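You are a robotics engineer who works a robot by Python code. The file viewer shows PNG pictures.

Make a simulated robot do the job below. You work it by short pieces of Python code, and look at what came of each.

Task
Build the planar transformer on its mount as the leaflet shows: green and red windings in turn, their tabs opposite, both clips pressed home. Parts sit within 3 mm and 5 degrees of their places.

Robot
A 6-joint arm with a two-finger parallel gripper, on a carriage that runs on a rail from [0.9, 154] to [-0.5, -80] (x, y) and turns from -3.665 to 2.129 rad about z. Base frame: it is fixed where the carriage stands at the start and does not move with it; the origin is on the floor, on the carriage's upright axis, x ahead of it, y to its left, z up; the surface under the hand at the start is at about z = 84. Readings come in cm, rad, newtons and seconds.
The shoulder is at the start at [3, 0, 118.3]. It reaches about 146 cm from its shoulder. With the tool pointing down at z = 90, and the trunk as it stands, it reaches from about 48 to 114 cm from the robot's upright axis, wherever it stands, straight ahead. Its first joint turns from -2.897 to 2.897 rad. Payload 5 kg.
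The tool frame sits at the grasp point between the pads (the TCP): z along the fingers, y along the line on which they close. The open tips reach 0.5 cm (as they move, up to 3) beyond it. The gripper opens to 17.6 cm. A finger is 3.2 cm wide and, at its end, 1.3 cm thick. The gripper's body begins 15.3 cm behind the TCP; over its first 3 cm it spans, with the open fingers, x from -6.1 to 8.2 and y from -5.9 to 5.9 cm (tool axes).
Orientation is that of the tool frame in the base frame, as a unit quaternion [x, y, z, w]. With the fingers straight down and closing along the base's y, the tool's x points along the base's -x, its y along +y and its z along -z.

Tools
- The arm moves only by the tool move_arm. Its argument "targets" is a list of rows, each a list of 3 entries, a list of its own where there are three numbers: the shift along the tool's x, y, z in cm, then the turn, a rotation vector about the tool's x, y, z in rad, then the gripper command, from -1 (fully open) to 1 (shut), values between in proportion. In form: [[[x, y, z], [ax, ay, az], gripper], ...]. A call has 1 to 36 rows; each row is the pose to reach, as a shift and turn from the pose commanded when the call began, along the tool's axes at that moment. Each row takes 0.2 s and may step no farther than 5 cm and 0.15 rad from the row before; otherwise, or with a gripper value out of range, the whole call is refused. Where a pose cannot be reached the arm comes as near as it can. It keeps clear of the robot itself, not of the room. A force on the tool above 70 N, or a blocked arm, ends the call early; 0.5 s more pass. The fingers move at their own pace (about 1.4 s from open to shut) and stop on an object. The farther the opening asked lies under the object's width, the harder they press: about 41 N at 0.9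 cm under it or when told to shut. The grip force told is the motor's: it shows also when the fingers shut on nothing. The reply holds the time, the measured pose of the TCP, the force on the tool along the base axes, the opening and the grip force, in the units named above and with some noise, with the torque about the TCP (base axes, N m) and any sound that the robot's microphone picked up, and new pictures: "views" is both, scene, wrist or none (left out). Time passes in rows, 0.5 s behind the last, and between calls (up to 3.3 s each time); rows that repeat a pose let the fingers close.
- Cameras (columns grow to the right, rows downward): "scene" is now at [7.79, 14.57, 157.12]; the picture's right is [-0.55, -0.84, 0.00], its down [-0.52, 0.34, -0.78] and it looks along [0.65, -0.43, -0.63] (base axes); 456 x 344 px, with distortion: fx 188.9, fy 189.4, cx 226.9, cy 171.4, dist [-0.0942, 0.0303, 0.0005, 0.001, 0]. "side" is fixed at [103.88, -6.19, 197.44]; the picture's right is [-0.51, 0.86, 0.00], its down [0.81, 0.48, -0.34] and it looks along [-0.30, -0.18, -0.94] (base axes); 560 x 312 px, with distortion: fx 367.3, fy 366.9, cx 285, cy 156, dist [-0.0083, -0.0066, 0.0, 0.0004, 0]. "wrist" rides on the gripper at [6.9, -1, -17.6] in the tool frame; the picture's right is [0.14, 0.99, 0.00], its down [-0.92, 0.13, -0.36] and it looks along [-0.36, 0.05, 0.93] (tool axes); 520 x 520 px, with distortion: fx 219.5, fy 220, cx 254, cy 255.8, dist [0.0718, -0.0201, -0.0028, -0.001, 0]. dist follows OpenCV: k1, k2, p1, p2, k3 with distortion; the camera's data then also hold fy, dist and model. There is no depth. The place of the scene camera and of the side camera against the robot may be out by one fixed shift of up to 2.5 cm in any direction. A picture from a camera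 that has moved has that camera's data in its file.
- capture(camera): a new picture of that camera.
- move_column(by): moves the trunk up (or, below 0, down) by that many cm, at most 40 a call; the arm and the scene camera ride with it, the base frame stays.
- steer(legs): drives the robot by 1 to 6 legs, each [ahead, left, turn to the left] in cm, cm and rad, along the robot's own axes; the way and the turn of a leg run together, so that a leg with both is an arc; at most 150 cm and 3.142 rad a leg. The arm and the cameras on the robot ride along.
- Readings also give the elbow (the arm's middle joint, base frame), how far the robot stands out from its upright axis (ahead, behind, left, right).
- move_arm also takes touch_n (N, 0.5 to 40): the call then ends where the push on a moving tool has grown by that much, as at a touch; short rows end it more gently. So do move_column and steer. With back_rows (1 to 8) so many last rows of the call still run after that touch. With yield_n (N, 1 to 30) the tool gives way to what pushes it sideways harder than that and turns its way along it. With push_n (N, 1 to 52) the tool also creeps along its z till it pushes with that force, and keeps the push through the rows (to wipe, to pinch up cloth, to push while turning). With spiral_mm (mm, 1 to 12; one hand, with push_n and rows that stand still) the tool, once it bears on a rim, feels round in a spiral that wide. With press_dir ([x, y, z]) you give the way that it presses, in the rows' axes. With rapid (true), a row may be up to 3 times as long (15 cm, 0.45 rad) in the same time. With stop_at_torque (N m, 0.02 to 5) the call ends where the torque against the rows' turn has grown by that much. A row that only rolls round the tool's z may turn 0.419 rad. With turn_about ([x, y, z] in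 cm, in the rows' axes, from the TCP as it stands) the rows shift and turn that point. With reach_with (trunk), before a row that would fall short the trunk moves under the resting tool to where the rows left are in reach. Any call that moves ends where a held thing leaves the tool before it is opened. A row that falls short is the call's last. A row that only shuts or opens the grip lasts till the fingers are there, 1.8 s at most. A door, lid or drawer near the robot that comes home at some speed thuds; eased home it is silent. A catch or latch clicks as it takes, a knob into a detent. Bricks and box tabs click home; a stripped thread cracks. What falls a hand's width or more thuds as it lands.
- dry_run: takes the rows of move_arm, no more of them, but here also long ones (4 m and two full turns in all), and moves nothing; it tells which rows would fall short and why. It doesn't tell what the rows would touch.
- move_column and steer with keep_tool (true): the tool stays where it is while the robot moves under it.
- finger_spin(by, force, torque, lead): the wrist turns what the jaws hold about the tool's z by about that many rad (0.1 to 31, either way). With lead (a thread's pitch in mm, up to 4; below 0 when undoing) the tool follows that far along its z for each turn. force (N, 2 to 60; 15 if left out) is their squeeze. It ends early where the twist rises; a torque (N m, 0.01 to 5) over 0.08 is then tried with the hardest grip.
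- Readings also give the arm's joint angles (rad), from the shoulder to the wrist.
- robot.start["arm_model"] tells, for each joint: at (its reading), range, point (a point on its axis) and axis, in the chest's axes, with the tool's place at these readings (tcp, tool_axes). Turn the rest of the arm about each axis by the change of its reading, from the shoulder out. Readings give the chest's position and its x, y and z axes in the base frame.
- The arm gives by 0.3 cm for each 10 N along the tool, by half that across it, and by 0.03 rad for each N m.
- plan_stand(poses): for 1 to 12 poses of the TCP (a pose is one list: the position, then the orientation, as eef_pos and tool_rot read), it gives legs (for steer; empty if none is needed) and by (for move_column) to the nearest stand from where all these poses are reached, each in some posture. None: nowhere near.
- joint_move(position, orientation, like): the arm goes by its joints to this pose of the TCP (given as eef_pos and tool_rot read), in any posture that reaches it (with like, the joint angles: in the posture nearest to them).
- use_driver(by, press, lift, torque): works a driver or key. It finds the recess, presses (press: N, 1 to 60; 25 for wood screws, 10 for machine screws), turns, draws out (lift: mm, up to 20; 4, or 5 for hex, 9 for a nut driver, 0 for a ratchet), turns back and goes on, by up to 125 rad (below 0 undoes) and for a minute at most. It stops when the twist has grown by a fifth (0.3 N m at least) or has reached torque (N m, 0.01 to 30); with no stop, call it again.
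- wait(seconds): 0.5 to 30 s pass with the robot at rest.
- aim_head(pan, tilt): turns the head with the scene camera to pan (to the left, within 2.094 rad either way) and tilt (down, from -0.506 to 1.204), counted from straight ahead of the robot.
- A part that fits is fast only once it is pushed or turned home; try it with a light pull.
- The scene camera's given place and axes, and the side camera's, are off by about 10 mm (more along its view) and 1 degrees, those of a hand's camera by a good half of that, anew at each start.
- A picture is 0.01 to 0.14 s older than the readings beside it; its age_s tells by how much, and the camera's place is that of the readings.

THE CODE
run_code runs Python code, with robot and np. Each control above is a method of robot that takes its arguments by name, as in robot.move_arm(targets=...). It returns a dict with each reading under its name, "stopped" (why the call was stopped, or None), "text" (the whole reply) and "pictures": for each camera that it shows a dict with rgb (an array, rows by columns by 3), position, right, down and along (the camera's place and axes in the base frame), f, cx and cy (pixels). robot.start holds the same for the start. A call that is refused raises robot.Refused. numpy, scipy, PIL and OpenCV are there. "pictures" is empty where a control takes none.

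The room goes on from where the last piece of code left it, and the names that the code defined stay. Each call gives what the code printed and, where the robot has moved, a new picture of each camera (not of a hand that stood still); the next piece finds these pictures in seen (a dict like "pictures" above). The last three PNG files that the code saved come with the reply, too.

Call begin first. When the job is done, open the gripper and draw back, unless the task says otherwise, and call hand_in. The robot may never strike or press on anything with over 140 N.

Request:
begin()

```text
The code runs in /workdir/runs/start0.
time: 0.0
eef_pos: [64.95, 1.52, 116.64]
tool_rot: [0.0, 1.0, 0.0, 0.0]
wrist_force: [0.2, 0.6, 1.1]
torque: [-0.01, 0.03, 0.02]
opening: 17.6
finger_force: 0.0
joint angles: [-0.026, 0.316, 0.0, 2.004, 0.0, 0.822, 0.026]
elbow: [27.39, 0.56, 178.23]
trunk travel left (down, up): [-15.0, 20.0]
robot x, y, heading: [0.19, 0.11, -0.002]
stands out: [71.1, 24.7, 177.1, 103.1]
chest position: [0.1, -0.1, 118.43]
chest axes: [[1.0, 0.0, 0.0], [0.0, 1.0, 0.0], [0.0, 0.0, 1.0]]
head pan, tilt: [-0.581, 0.675]
at 0 s; pictures: scene, wrist, side
```

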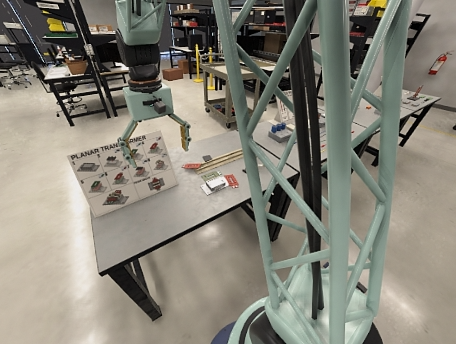

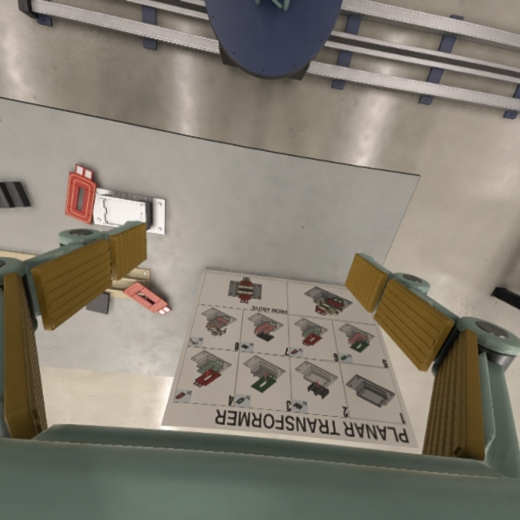

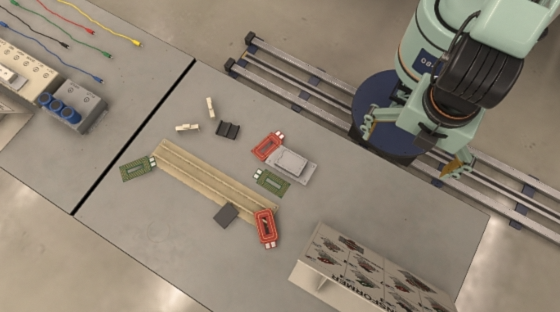

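```python
from PIL import Image
import cv2, json
s=robot.start
print({k:v for k,v in s.items() if k not in('pictures','text')})
for k,p in s['pictures'].items():
    print(k,{a:b for a,b in p.items() if a!='rgb'})
def save(name,rgb,box=None,z=3):
    im=Image.fromarray(np.asarray(rgb).astype(np.uint8))
    if box: im=im.crop(box)
    im=im.resize((int(im.width*z),int(im.height*z)),Image.BICUBIC); im.save(name)
save('a.png',s['pictures']['side']['rgb'],(100,80,350,270),5)
save('b.png',s['pictures']['wrist']['rgb'][::-1,::-1],(90,60,370,270),5)
```

```text
{'stopped': None, 'time': 0.0, 'eef_pos': [64.95, 1.52, 116.64], 'tool_rot': [0.0, 1.0, 0.0, 0.0], 'wrist_force': [0.2, 0.6, 1.1], 'torque': [-0.01, 0.03, 0.02], 'opening': 17.6, 'finger_force': 0.0, 'joint angles': [-0.026, 0.316, 0.0, 2.004, 0.0, 0.822, 0.026], 'elbow': [27.39, 0.56, 178.23], 'trunk travel left (down, up)': [-15.0, 20.0], 'robot x, y, heading': [0.19, 0.11, -0.002], 'stands out': [71.1, 24.7, 177.1, 103.1], 'chest position': [0.1, -0.1, 118.43], 'chest axes': [[1.0, 0.0, 0.0], [0.0, 1.0, 0.0], [0.0, 0.0, 1.0]], 'head pan, tilt': [-0.581, 0.675], 'arm_model': {'at': [-0.02635, 0.31625, 0.0, 2.00381, 0.0, 0.8217, 0.02635], 'range': [[-2.86234, 2.86234], [-1.46608, 2.05949], [0.0, 0.0], [0.03491, 2.56563], [-2.86234, 2.86234], [-2.00713, 2.00713], [-3.00197, 3.00197]], 'point': [[3.0, 0.0, -17.8], [3.0, 0.0, 0.0], [9.06, 0.16, 18.52], [27.47, 0.64, 60.34], [41.55, 1.01, 53.38], [64.97, 1.63, 31.6], [64.97, 1.63, 24.6]], 'axis': [[0.0, 0.0, -1.0], [-0.0263, 0.9997, 0.0], [0.0, 0.0, 0.0], [-0.0263, 0.9997, 0.0], [0.732, 0.0193, -0.681], [-0.0263, 0.9997, 0.0], [-0.0001, 0.0, -1.0]], 'slides': [False, False, False, False, False, False, False], 'tcp': [64.96, 1.63, -1.7], 'tool_axes': [[-1.0, 0.0, 0.0001], [0.0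, 1.0, 0.0], [-0.0001, 0.0, -1.0]]}}
scene {'position': array([  7.79,  14.57, 157.12]), 'right': array([-0.5489, -0.8359,  0.    ]), 'down': array([-0.5226,  0.3432, -0.7804]), 'along': array([ 0.6524, -0.4284, -0.6252]), 'f': 188.9, 'cx': 226.9, 'cy': 171.4, 'fy': 189.4, 'dist': array([-0.0942,  0.0303,  0.0005,  0.001 ,  0.    ]), 'model': 'radial', 'age_s': 0.033}
wrist {'position': array([ 58.05,   0.69, 134.27]), 'right': array([-1.371e-01,  9.905e-01,  9.000e-04]), 'down': array([0.9235, 0.1275, 0.3616]), 'along': array([ 0.3581,  0.0504, -0.9324]), 'f': 219.5, 'cx': 254.0, 'cy': 255.8, 'fy': 220.0, 'dist': array([ 0.0718, -0.0201, -0.0028, -0.001 ,  0.    ]), 'model': 'radial', 'age_s': 0.028}
side {'position': array([103.88,  -6.19, 197.44]), 'right': array([-0.5115,  0.8593,  0.    ]), 'down': array([ 0.8068,  0.4803, -0.3442]), 'along': array([-0.2958, -0.1761, -0.9389]), 'f': 367.3, 'cx': 285.0, 'cy': 156.0, 'fy': 366.9, 'dist': array([-0.0083, -0.0066,  0.    ,  0.0004,  0.    ]), 'model': 'radial', 'age_s': 0.083}
at 0 s; pictures: a.png, b.png
```

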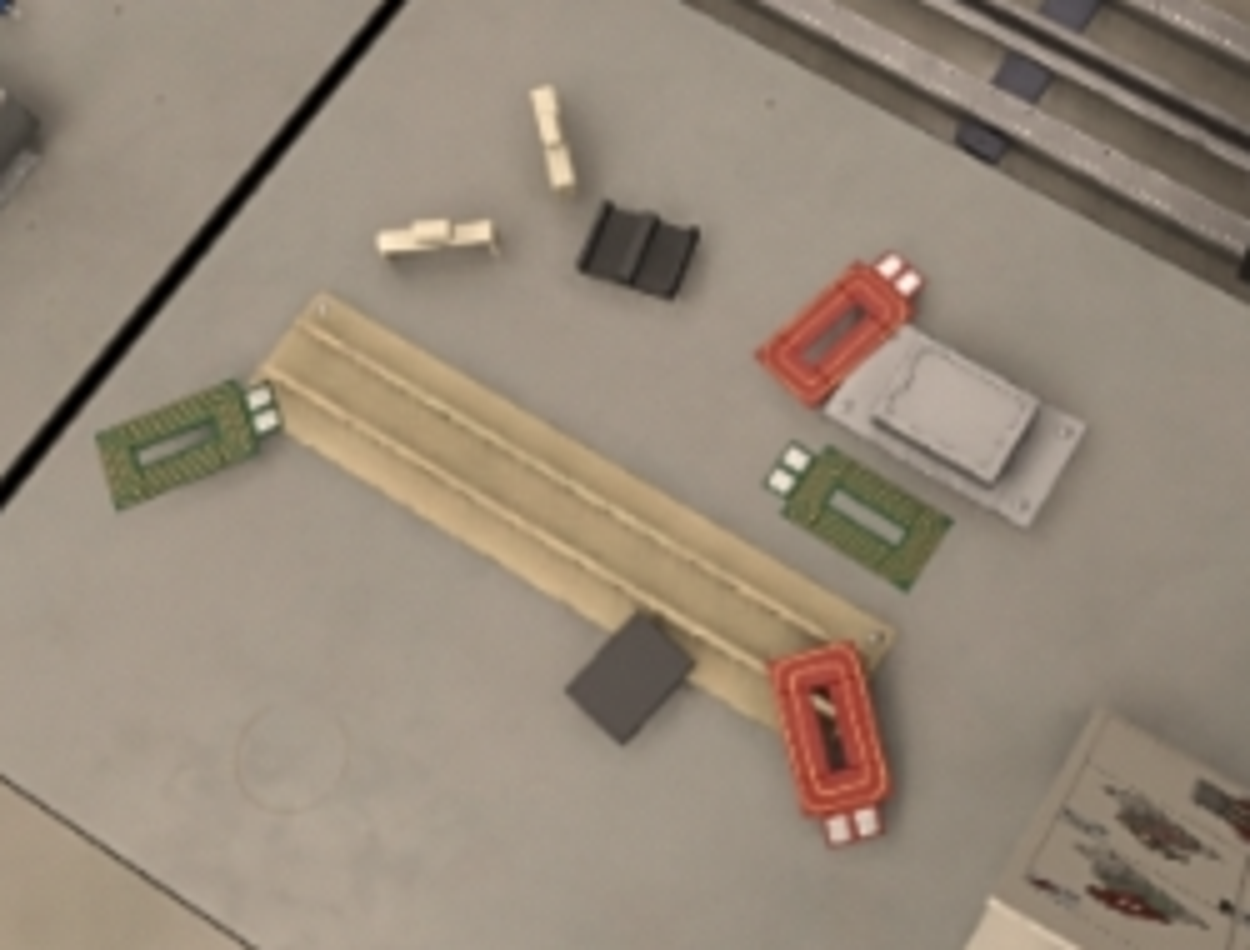

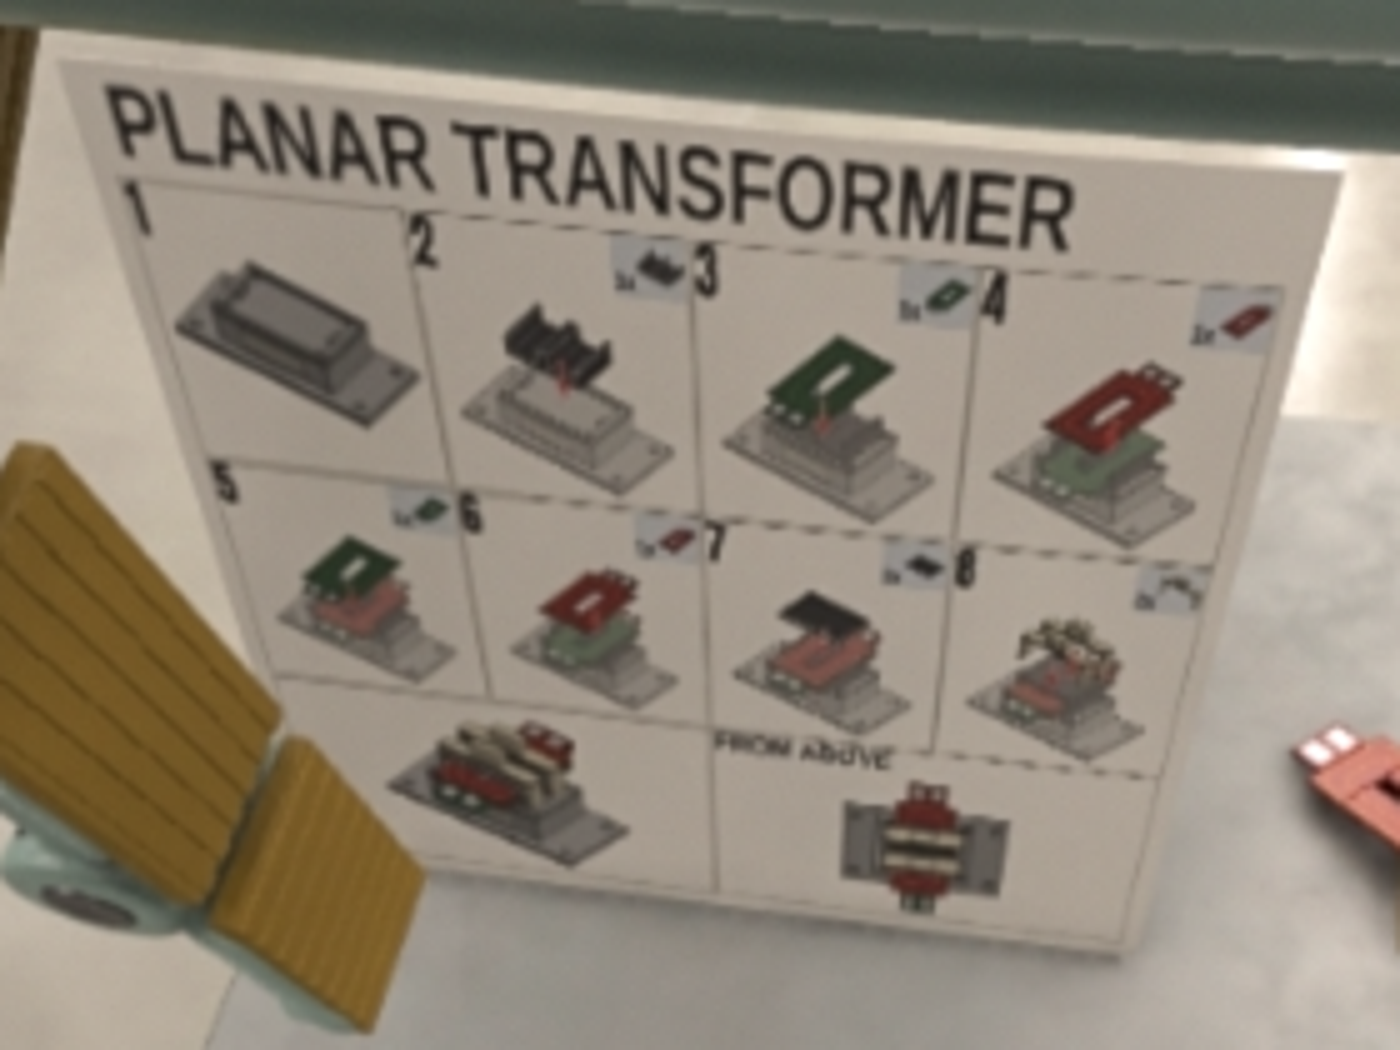

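```python
from scipy.spatial.transform import Rotation as Rot, Slerp
def K(p): return np.array([[p['f'],0,p['cx']],[0,p.get('fy',p['f']),p['cy']],[0,0,1.]])
def camR(p): return np.stack([p['right'],p['down'],p['along']],1)
def ray(p,uv):
    uv=np.asarray(uv,float).reshape(-1,1,2)
    n=cv2.undistortPointsIter(uv,K(p),np.asarray(p['dist'],float),None,None,(3,50,1e-9)).reshape(-1,2)
    d=np.c_[n,np.ones(len(n))]@camR(p).T
    return d/np.linalg.norm(d,axis=1)[:,None]
def onz(p,uv,z):
    d=ray(p,uv); o=np.asarray(p['position'])
    return o+d*((z-o[2])/d[:,2])[:,None]
def proj(p,P):
    P=np.asarray(P,float).reshape(-1,3)
    c=(P-p['position'])@np.linalg.inv(camR(p)).T
    uv,_=cv2.projectPoints(c,np.zeros(3),np.zeros(3),K(p),np.asarray(p['dist'],float))
    return uv.reshape(-1,2)
def tri(obs):
    A=np.zeros((3,3));b=np.zeros(3)
    for p,uv in obs:
        d=ray(p,uv)[0];M=np.eye(3)-np.outer(d,d);A+=M;b+=M@p['position']
    X=np.linalg.solve(A,b)
    return X,[np.round(proj(p,X)[0]-uv,1) for p,uv in obs]
np.set_printoptions(precision=3,suppress=True,linewidth=150)
P0=s['pictures']
sd=P0['side']
for n,uv in dict(mount=(955,410),E=(640,250),clip1=(552,140),clip2=(436,238),redA=(835,335),greenA=(865,517),greenB=(178,447),plate=(630,678),redB=(828,730),rack0=(290,340),rack1=(860,690)).items():
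    print(n,onz(sd,(100+uv[0]/5,80+uv[1]/5),85))
w=P0['wrist']
print(onz(w,[(205,268),(380,290),(0,98),(420,175),(125,211),(80,195),(148,298)],84))
print(tri([(w,(162,424)),(sd,(289,277))]),tri([(w,(205,268)),(sd,(319,222))]))
```

```text
mount [[ 69.243 -24.548  85.   ]]
E [[ 70.243 -48.432  85.   ]]
clip1 [[ 66.462 -58.224  85.   ]]
clip2 [[ 76.52  -60.713  85.   ]]
redA [[ 68.772 -33.984  85.   ]]
greenA [[ 78.372 -25.809  85.   ]]
greenB [[ 97.05  -66.312  85.   ]]
plate [[ 94.562 -32.882  85.   ]]
redB [[ 91.033 -20.723  85.   ]]
rack0 [[ 87.427 -64.639  85.   ]]
rack1 [[ 87.944 -20.325  85.   ]]
[[ 82.273  -8.275  84.   ]
 [ 82.283  36.689  84.   ]
 [ 53.373 -46.605  84.   ]
 [ 54.887  35.212  84.   ]
 [ 70.774 -26.432  84.   ]
 [ 68.748 -35.324  84.   ]
 [ 92.825 -22.307  84.   ]]
(array([100.666,  -8.024, 108.52 ]), [array([6.9, 1.4]), array([-3.7, -3.6])]) (array([81.641, -7.667, 85.468]), [array([1.4, 0.5]), array([-0.8, -0.8])])
at 0 s; pictures: none, as the robot has not moved
```

```python
ST={'r':s,'g':-1.0}
def pose(r=None):
    r=r or ST['r']; return np.array(r['eef_pos'],float),Rot.from_quat(r['tool_rot'])
RD=Rot.from_quat([0,1,0,0])
def ori(yaw=0,pitch=0,roll=0):
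    # yaw about base z (deg); pitch: fingers swing toward the tool's -x (ahead); roll about tool x
    return Rot.from_euler('z',yaw,degrees=True)*RD*Rot.from_euler('y',-pitch,degrees=True)*Rot.from_euler('x',roll,degrees=True)
def brief(r):
    R=Rot.from_quat(r['tool_rot']).as_matrix()
    print('t',r['time'],'pos',r['eef_pos'],'z',R[:,2],'yaw',round(np.degrees(np.arctan2(-R[0,1],R[1,1])),1),'F',r['wrist_force'],'T',r['torque'],'open',r['opening'],'ff',r['finger_force'],'stop',r['stopped'],{k:v for k,v in r.items() if 'sound' in k or 'hear' in k or 'mean' in k})
def mkrows(p0,R0,way,g,step=3.0,astep=0.12):
    rows=[];pa,Ra=p0,R0
    for pb,Rb in way:
        pb=np.asarray(pb,float)
        n=int(max(1,np.ceil(np.linalg.norm(pb-pa)/step),np.ceil((Ra.inv()*Rb).magnitude()/astep)))
        dv=(Ra.inv()*Rb).as_rotvec()
        for i in range(1,n+1):
            t=i/n;p=pa+(pb-pa)*t;R=Ra*Rot.from_rotvec(dv*t)
            rows.append([R0.inv().apply(p-p0).tolist(),(R0.inv()*R).as_rotvec().tolist(),float(g)])
        pa,Ra=pb,Rb
    return rows
def arm(rows,q=False,**kw):
    r=robot.move_arm(targets=rows,**kw);ST['r']=r;ST['g']=rows[-1][2]
    if not q: brief(r)
    return r
def go(p=None,R=None,g=None,step=3.0,astep=0.1,hold=1,q=False,**kw):
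    g=ST['g'] if g is None else g
    p0,R0=pose()
    p=p0 if p is None else np.asarray(p,float); R=R0 if R is None else R
    while True:
        p0,R0=pose()
        rows=mkrows(p0,R0,[(p,R)],g,step,astep)
        if len(rows)+hold<=36 and (R0.inv()*R).magnitude()<2.6:
            return arm(rows+[rows[-1]]*hold,q=q,**kw)
        r=arm(rows[:min(30,len(rows)*2//3)],q=True,**kw)
        if r['stopped']: brief(r);return r
def dry(p,R):
    p0,R0=pose()
    r=robot.dry_run(targets=mkrows(p0,R0,[(p,R)],ST['g'],5,0.15)[:36]);print(r['text'][:600])
def cap(c='wrist'):
    r=robot.capture(camera=c);return r['pictures'][c]
print(ori(0,25).as_matrix())
dry([82,14,100],ori(0,25))
r=go([72,14,112],ori(0,25))
print(r['text'])
r=go([82,14,101],ori(0,25))
L1=cap()
save('a.png',L1['rgb'][::-1,::-1],None,2.5)
```

```text
[[-0.906  0.     0.423]
 [ 0.     1.     0.   ]
 [-0.423  0.    -0.906]]
every row is in reach
t 1.9 pos [72.02, 14.06, 112.21] z [ 0.422 -0.002 -0.907] yaw 0.1 F [-0.2, 0.5, 0.1] T [-0.02, 0.01, 0.02] open 17.6 ff 0.1 stop None {}
time: 1.9
eef_pos: [72.02, 14.06, 112.21]
tool_rot: [-0.001, 0.976, -0.001, 0.216]
wrist_force: [-0.2, 0.5, 0.1]
torque: [-0.02, 0.01, 0.02]
opening: 17.6
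finger_force: 0.1
joint angles: [-0.251, 0.339, 0.0, 2.182, -0.497, 0.225, 0.714]
elbow: [28.13, 6.42, 177.91]
joints allow a turn about the tool's z of: [2.269, -3.665]
trunk travel left (down, up): [-15.0, 20.0]
robot x, y, heading: [0.19, 0.11, -0.002]
stands out: [73.7, 24.7, 177.1, 103.1]
chest position: [0.1, -0.09, 118.43]
chest axes: [[1.0, 0.0, 0.0], [0.0, 1.0, 0.0], [0.0, 0.0, 1.0]]
head pan, tilt: [-0.581, 0.675]
t 3.8 pos [82.02, 13.94, 100.76] z [ 0.42   0.    -0.908] yaw 0.1 F [0.3, -0.6, -0.4] T [-0.01, 0.03, 0.01] open 17.6 ff 0.0 stop None {}
at 4 s; pictures: scene, wrist, side, a.png
```

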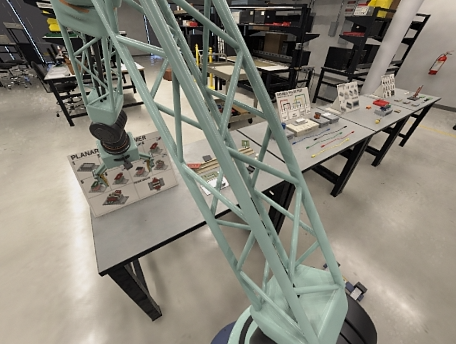

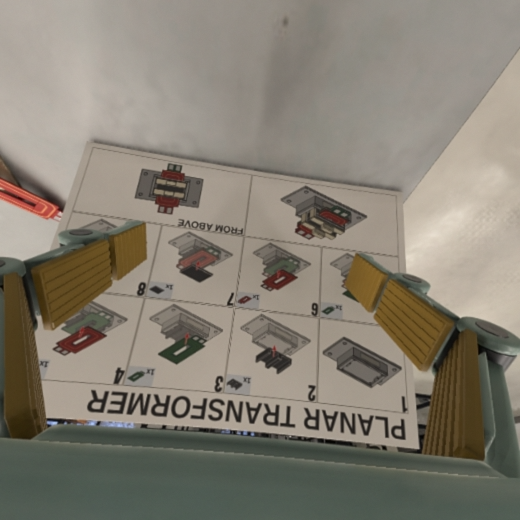

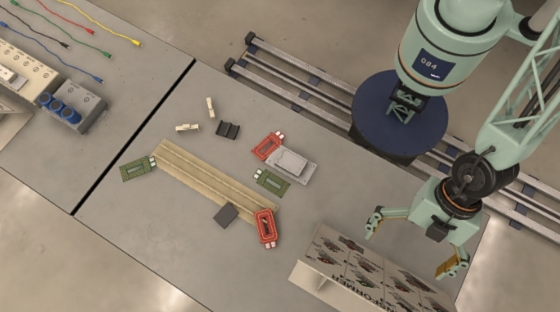

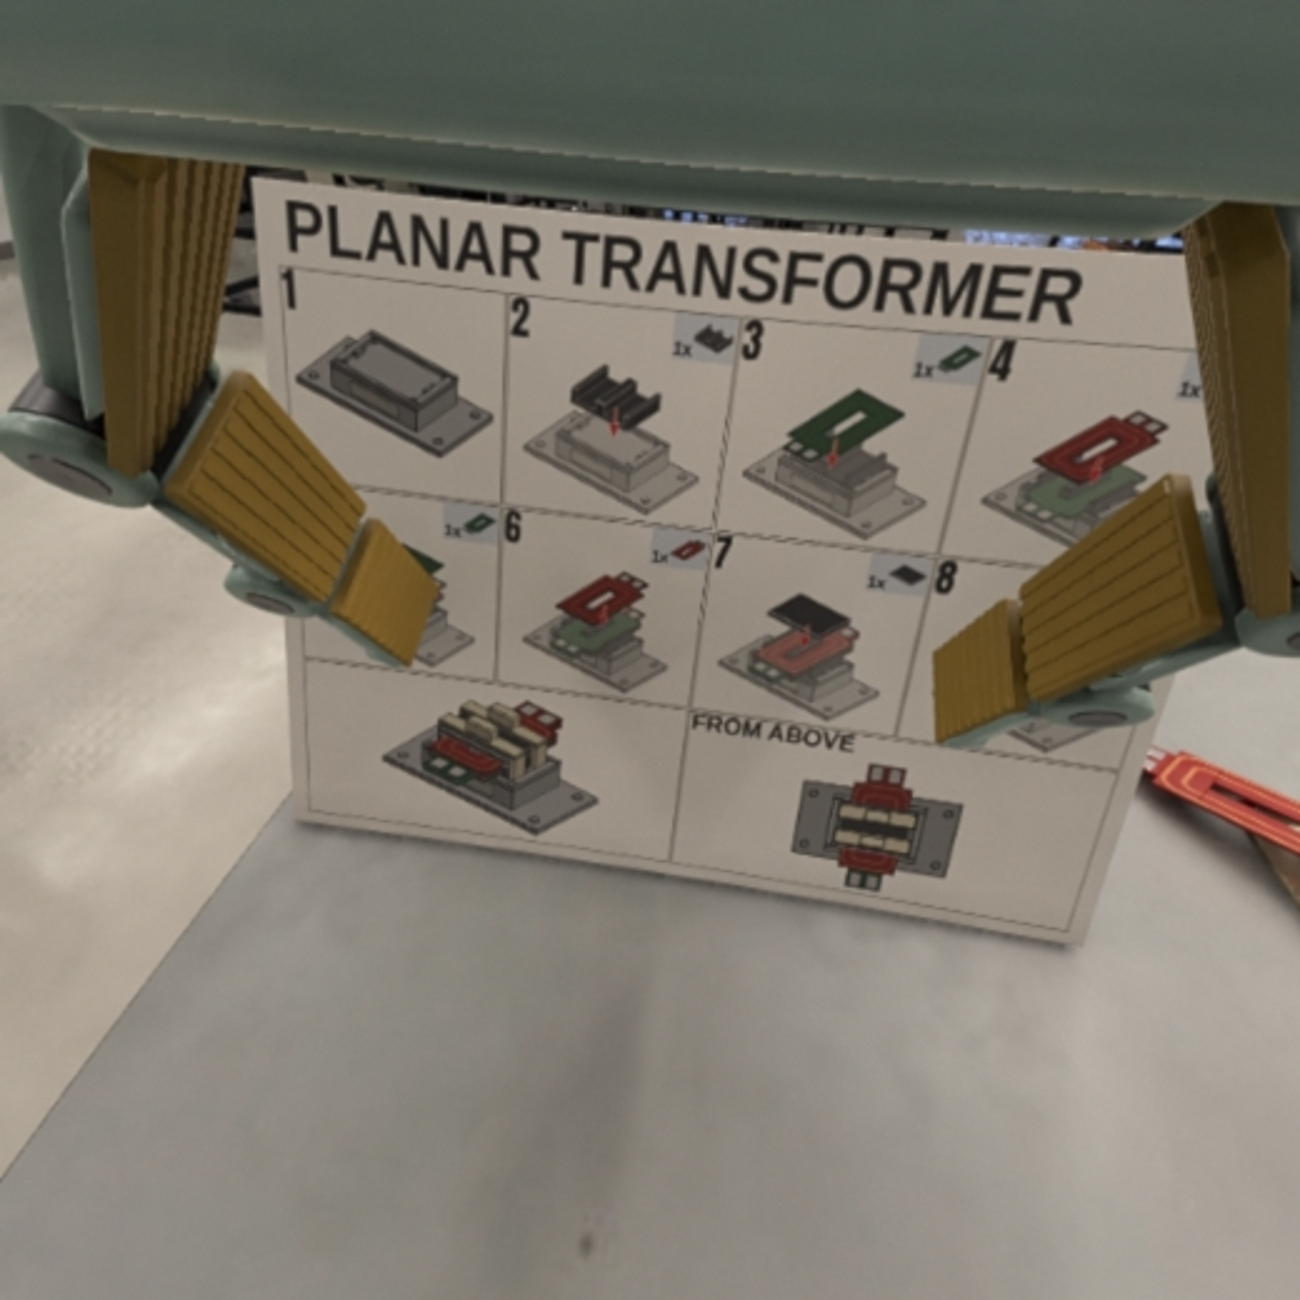

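```python
def capn(n=3,c='wrist'):
    ps=[cap(c) for i in range(n)]
    p=dict(ps[-1]);p['rgb']=np.mean([x['rgb'] for x in ps],0)
    for k in('position','right','down','along'): p[k]=np.mean([x[k] for x in ps],0)
    return p
L1=capn(4)
save('a.png',L1['rgb'][::-1,::-1],(110,100,400,370),5)
r=go([82,3,100.5],ori(0,25))
L2=capn(4)
save('b.png',L2['rgb'][::-1,::-1],(160,110,400,370),5)
print([robot.wait(seconds=0.5)['eef_pos'] for i in range(4)])
```

```text
t 5.3 pos [81.83, 3.22, 100.49] z [ 0.429 -0.002 -0.903] yaw -0.4 F [-0.2, -0.1, -0.6] T [-0.01, 0.01, -0.04] open 17.6 ff 0.1 stop None {}
[[81.84, 3.21, 100.51], [81.84, 3.21, 100.5], [81.84, 3.21, 100.5], [81.84, 3.21, 100.5]]
at 7 s; pictures: scene, wrist, side, a.png, b.png
```

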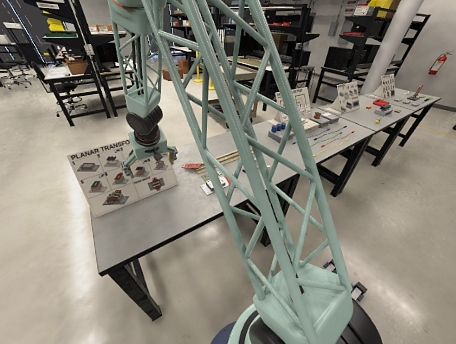

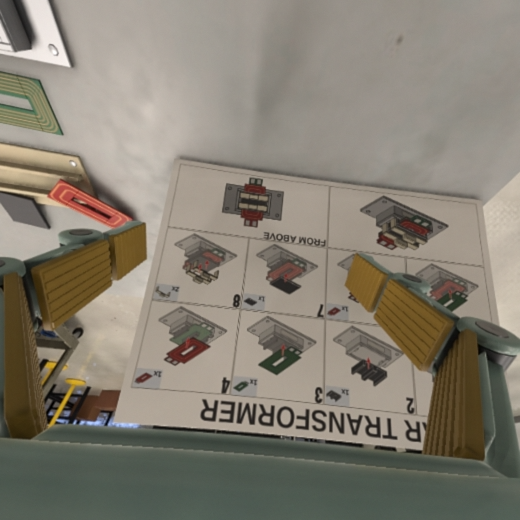

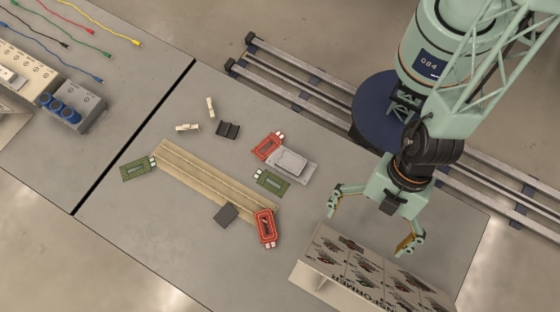

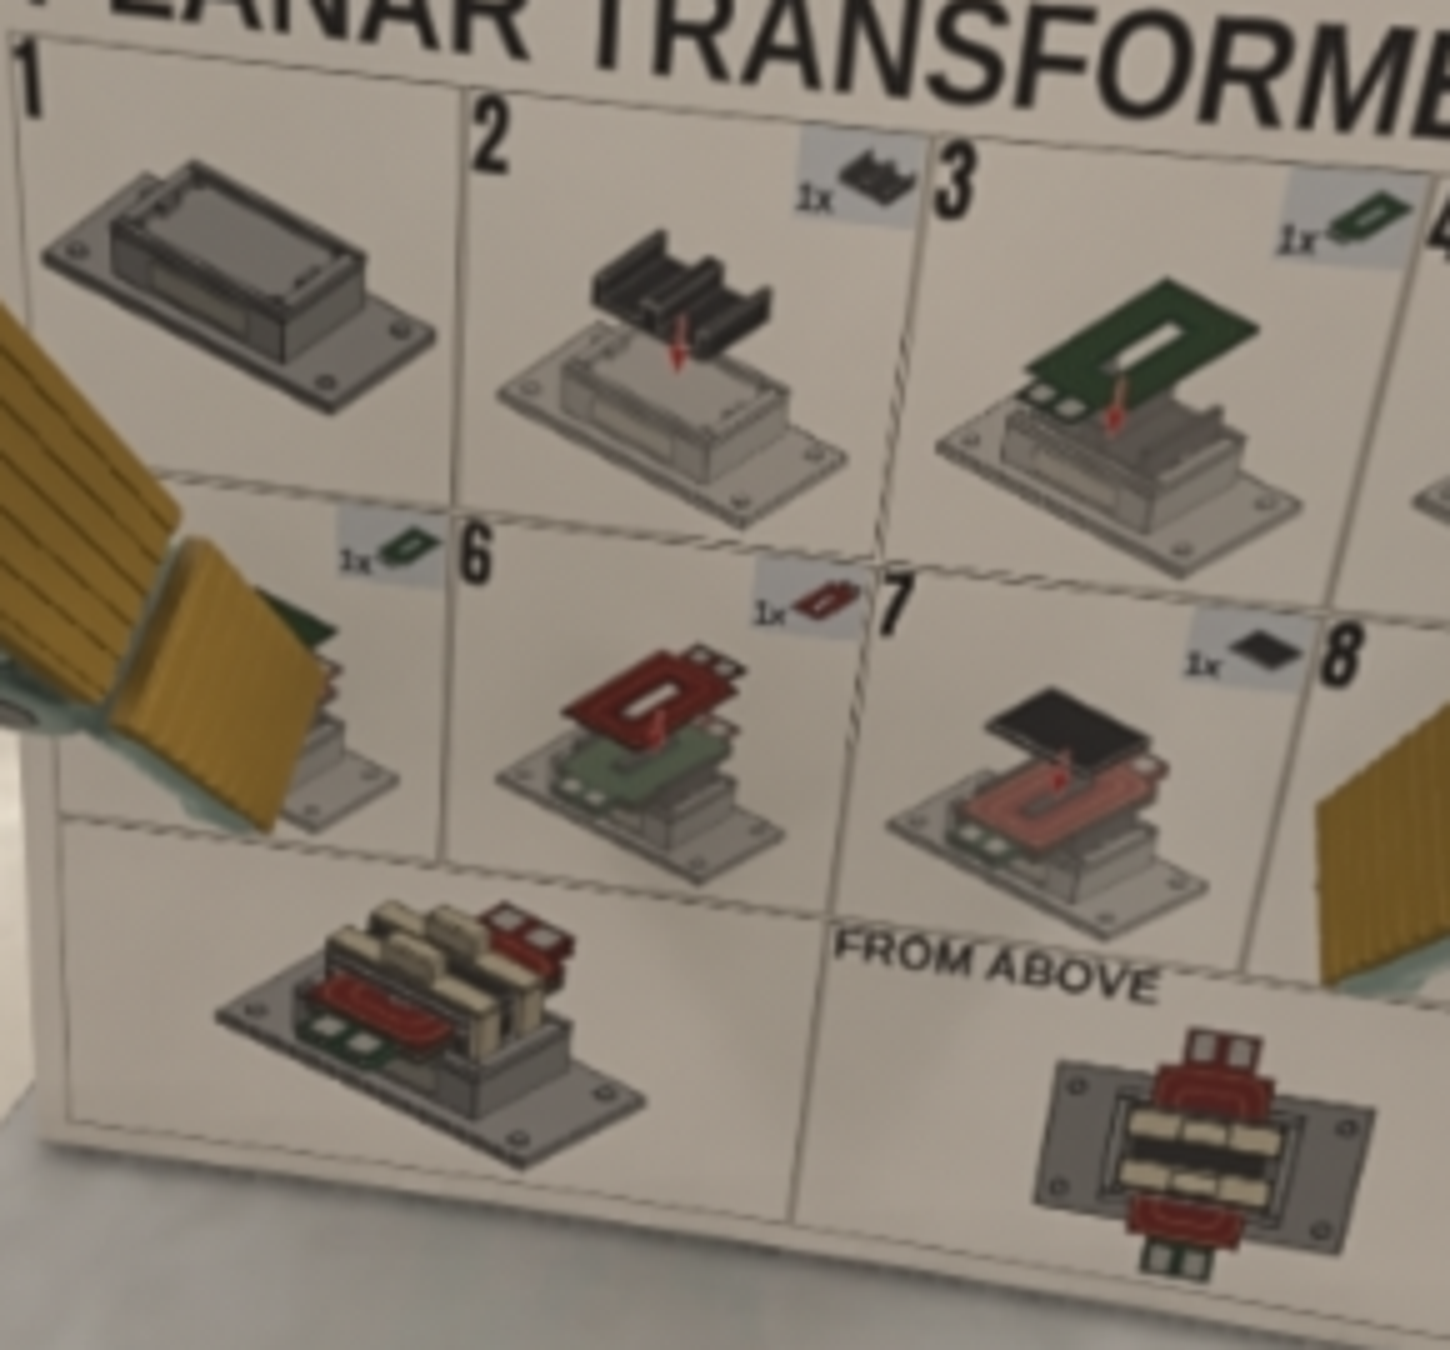

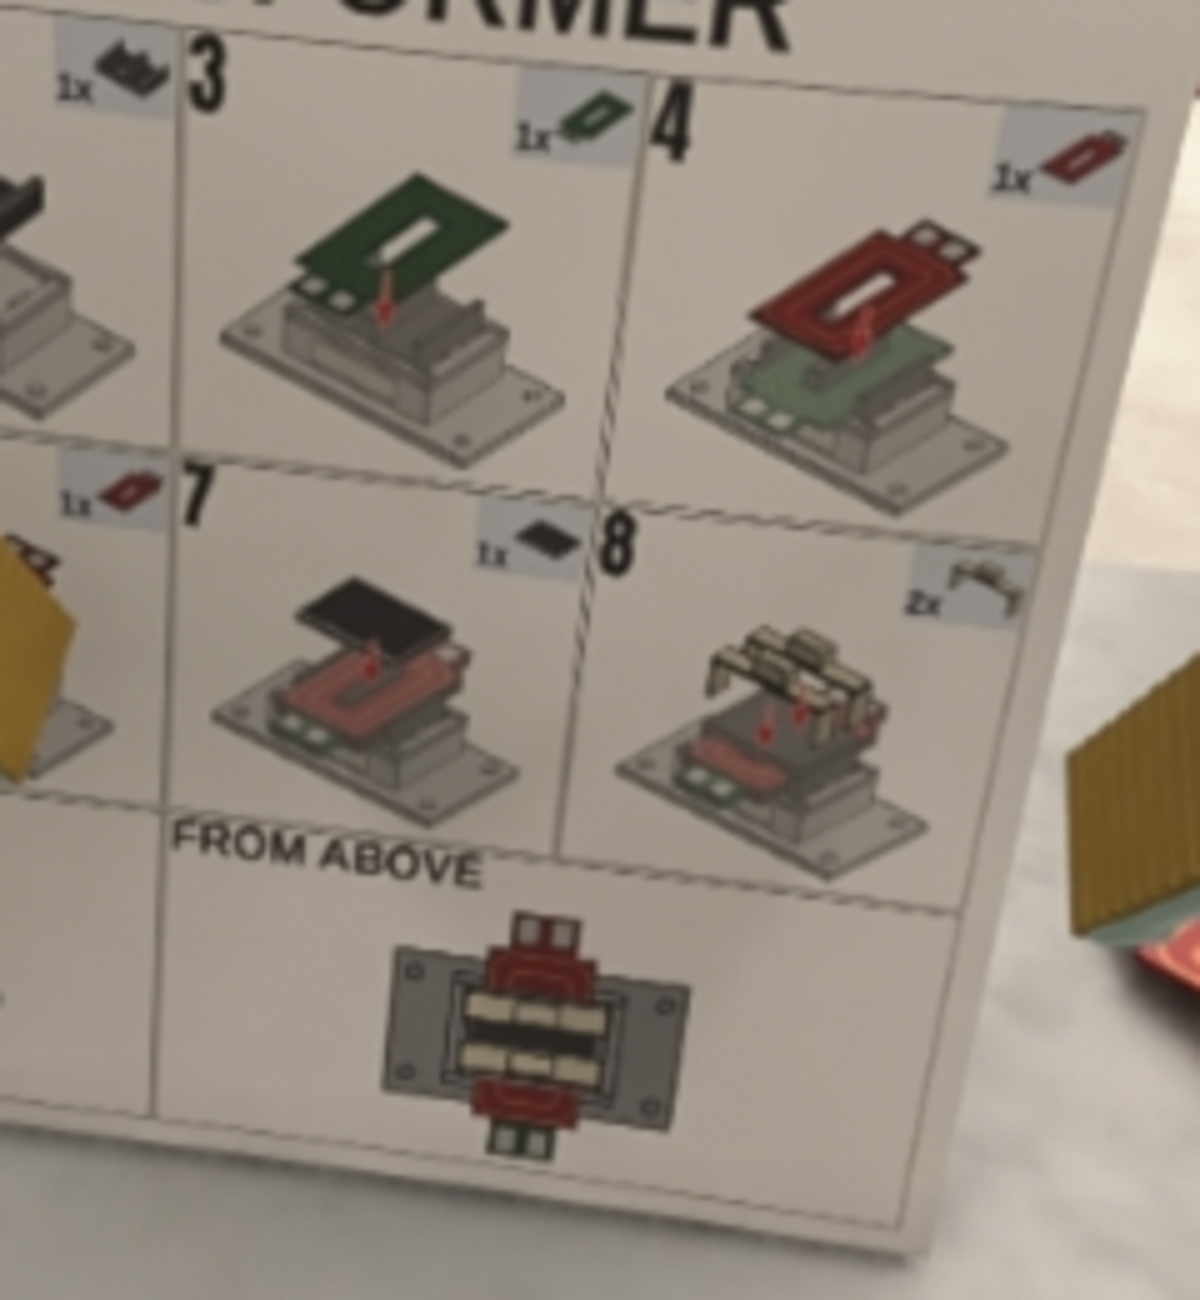

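```python
go([68,2,114],ori(0,0))
r=robot.steer(legs=[[0,-40,0]]);ST['r']=r;print(r['text'])
r=robot.aim_head(pan=-0.15,tilt=0.8);ST['r']=r
W=capn(3)
save('a.png',W['rgb'][::-1,::-1],None,2.5)
```

```text
t 9.8 pos [68.31, 2.24, 114.22] z [ 0.004  0.002 -1.   ] yaw 0.0 F [-0.4, -0.2, 0.5] T [0.05, -0.04, 0.01] open 17.6 ff 0.2 stop None {}
time: 12.7
eef_pos: [68.07, -38.0, 114.24]
tool_rot: [-0.001, 1.0, 0.0, 0.0]
wrist_force: [-0.5, 0.5, 0.1]
torque: [-0.01, -0.02, -0.02]
opening: 17.6
finger_force: 0.1
joint angles: [-0.033, 0.382, 0.0, 1.957, 0.0, 0.803, 0.035]
elbow: [31.04, -39.13, 176.63]
trunk travel left (down, up): [-15.0, 20.0]
robot x, y, heading: [-0.04, -40.3, 0.003]
stands out: [74.4, 24.7, 217.3, 62.9]
chest position: [-0.33, -40.24, 118.31]
chest axes: [[1.0, 0.0015, 0.0], [-0.0015, 1.0, 0.0], [0.0, 0.0, 1.0]]
head pan, tilt: [-0.581, 0.675]
at 14 s; pictures: scene, wrist, side, a.png
```

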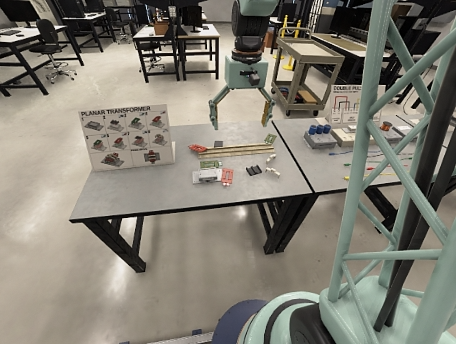

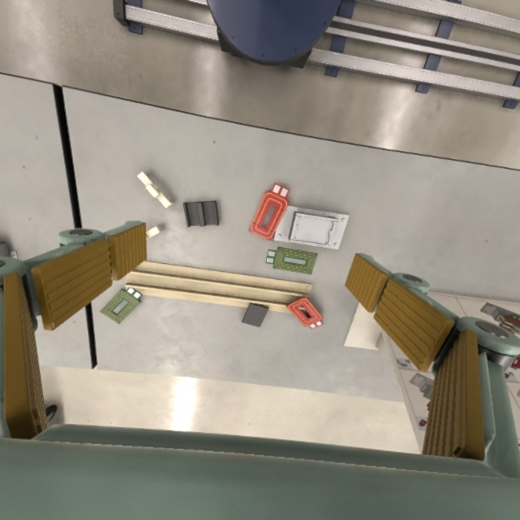

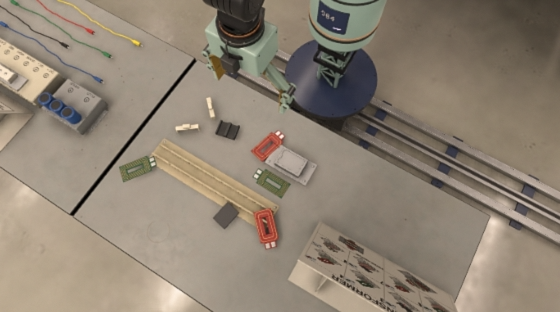

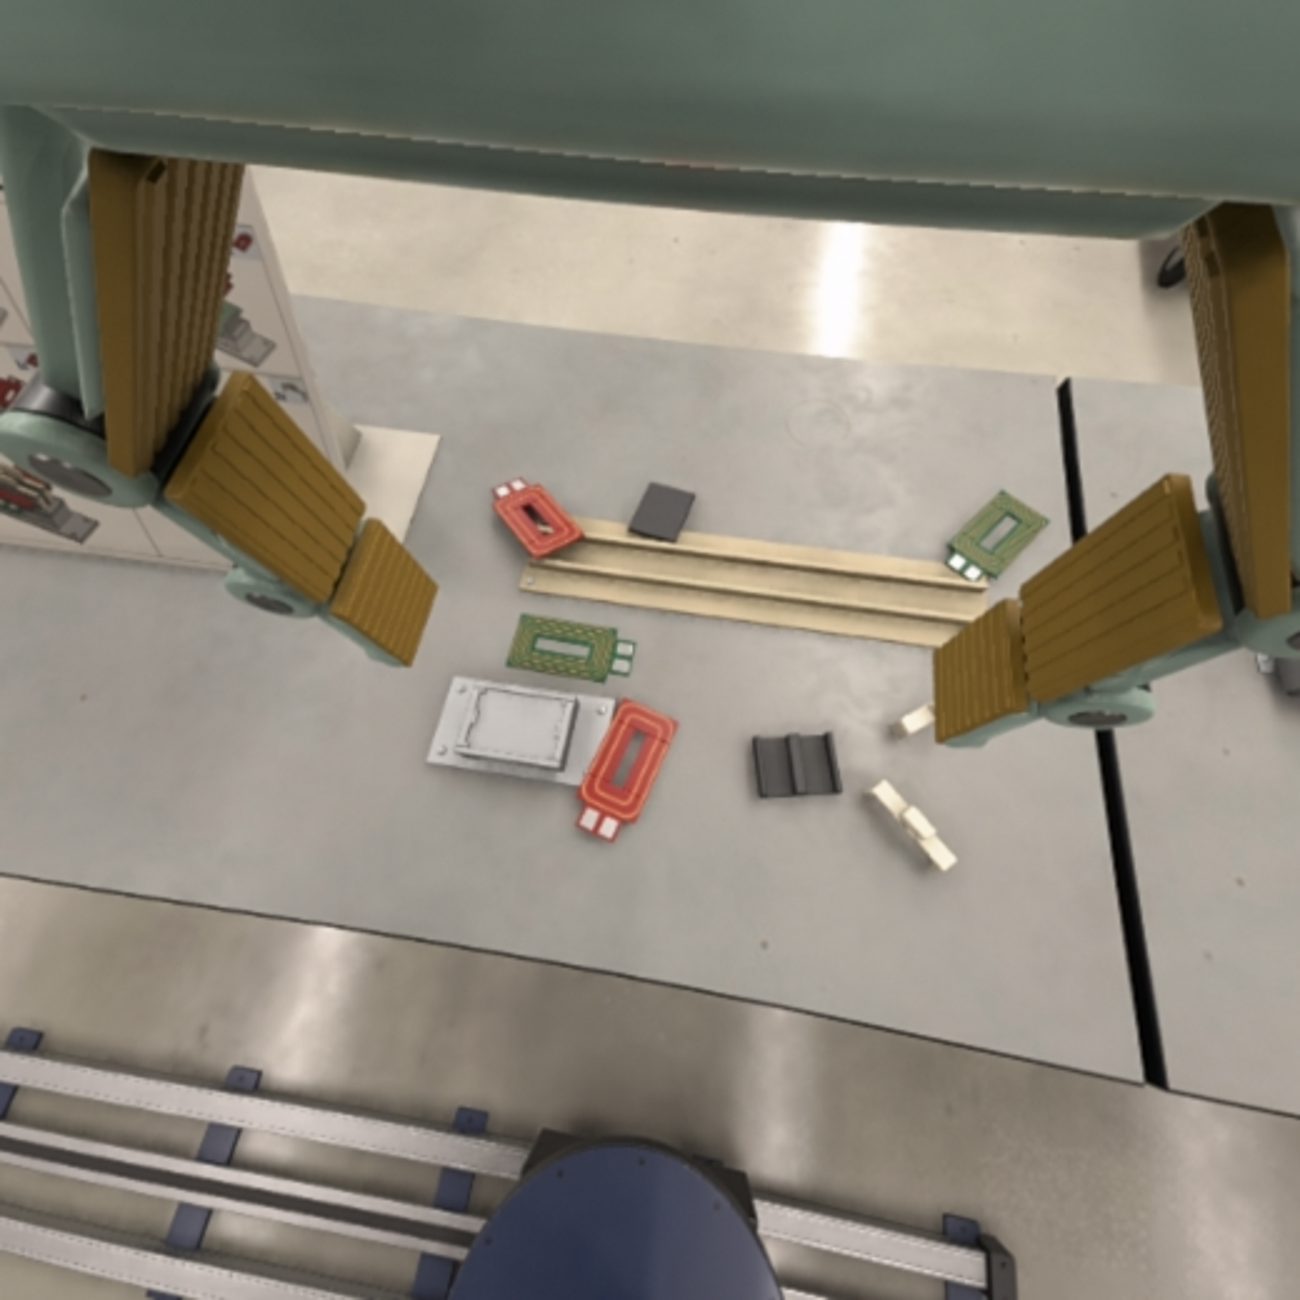

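```python
V=[]
def view(p,R,n=3):
    r=go(p,R,q=True,hold=2)
    if r['stopped']: brief(r)
    c=capn(n);c['tool']=pose(robot.wait(seconds=0.5));V.append(c);return c
view([71,-28,94],ori(0))
view([71,-28,94],ori(60))
view([71,-28,94],ori(120))
view([71,-28,94],ori(165))
view([71,-28,104],ori(90))
view([71,-28,94],ori(-60))
view([71,-28,94],ori(-120))
view([71,-28,104],ori(-90))
view([69,-25,92],ori(0,25))
def sheet(name,ims,cols):
    h=max(i.shape[0] for i in ims);w=max(i.shape[1] for i in ims)
    S=np.zeros((h*int(np.ceil(len(ims)/cols)),w*cols,3),np.uint8)
    for k,i in enumerate(ims): S[k//cols*h:k//cols*h+i.shape[0],k%cols*w:k%cols*w+i.shape[1]]=np.clip(i,0,255)
    Image.fromarray(S).save(name)
sheet('a.png',[v['rgb'] for v in V],3)
save('b.png',V[0]['rgb'][::-1,::-1],(140,160,400,400),5)
save('c.png',V[-1]['rgb'][::-1,::-1],(140,160,400,400),5)
```

```text
at 47 s; pictures: scene, wrist, side, a.png, b.png, c.png
```

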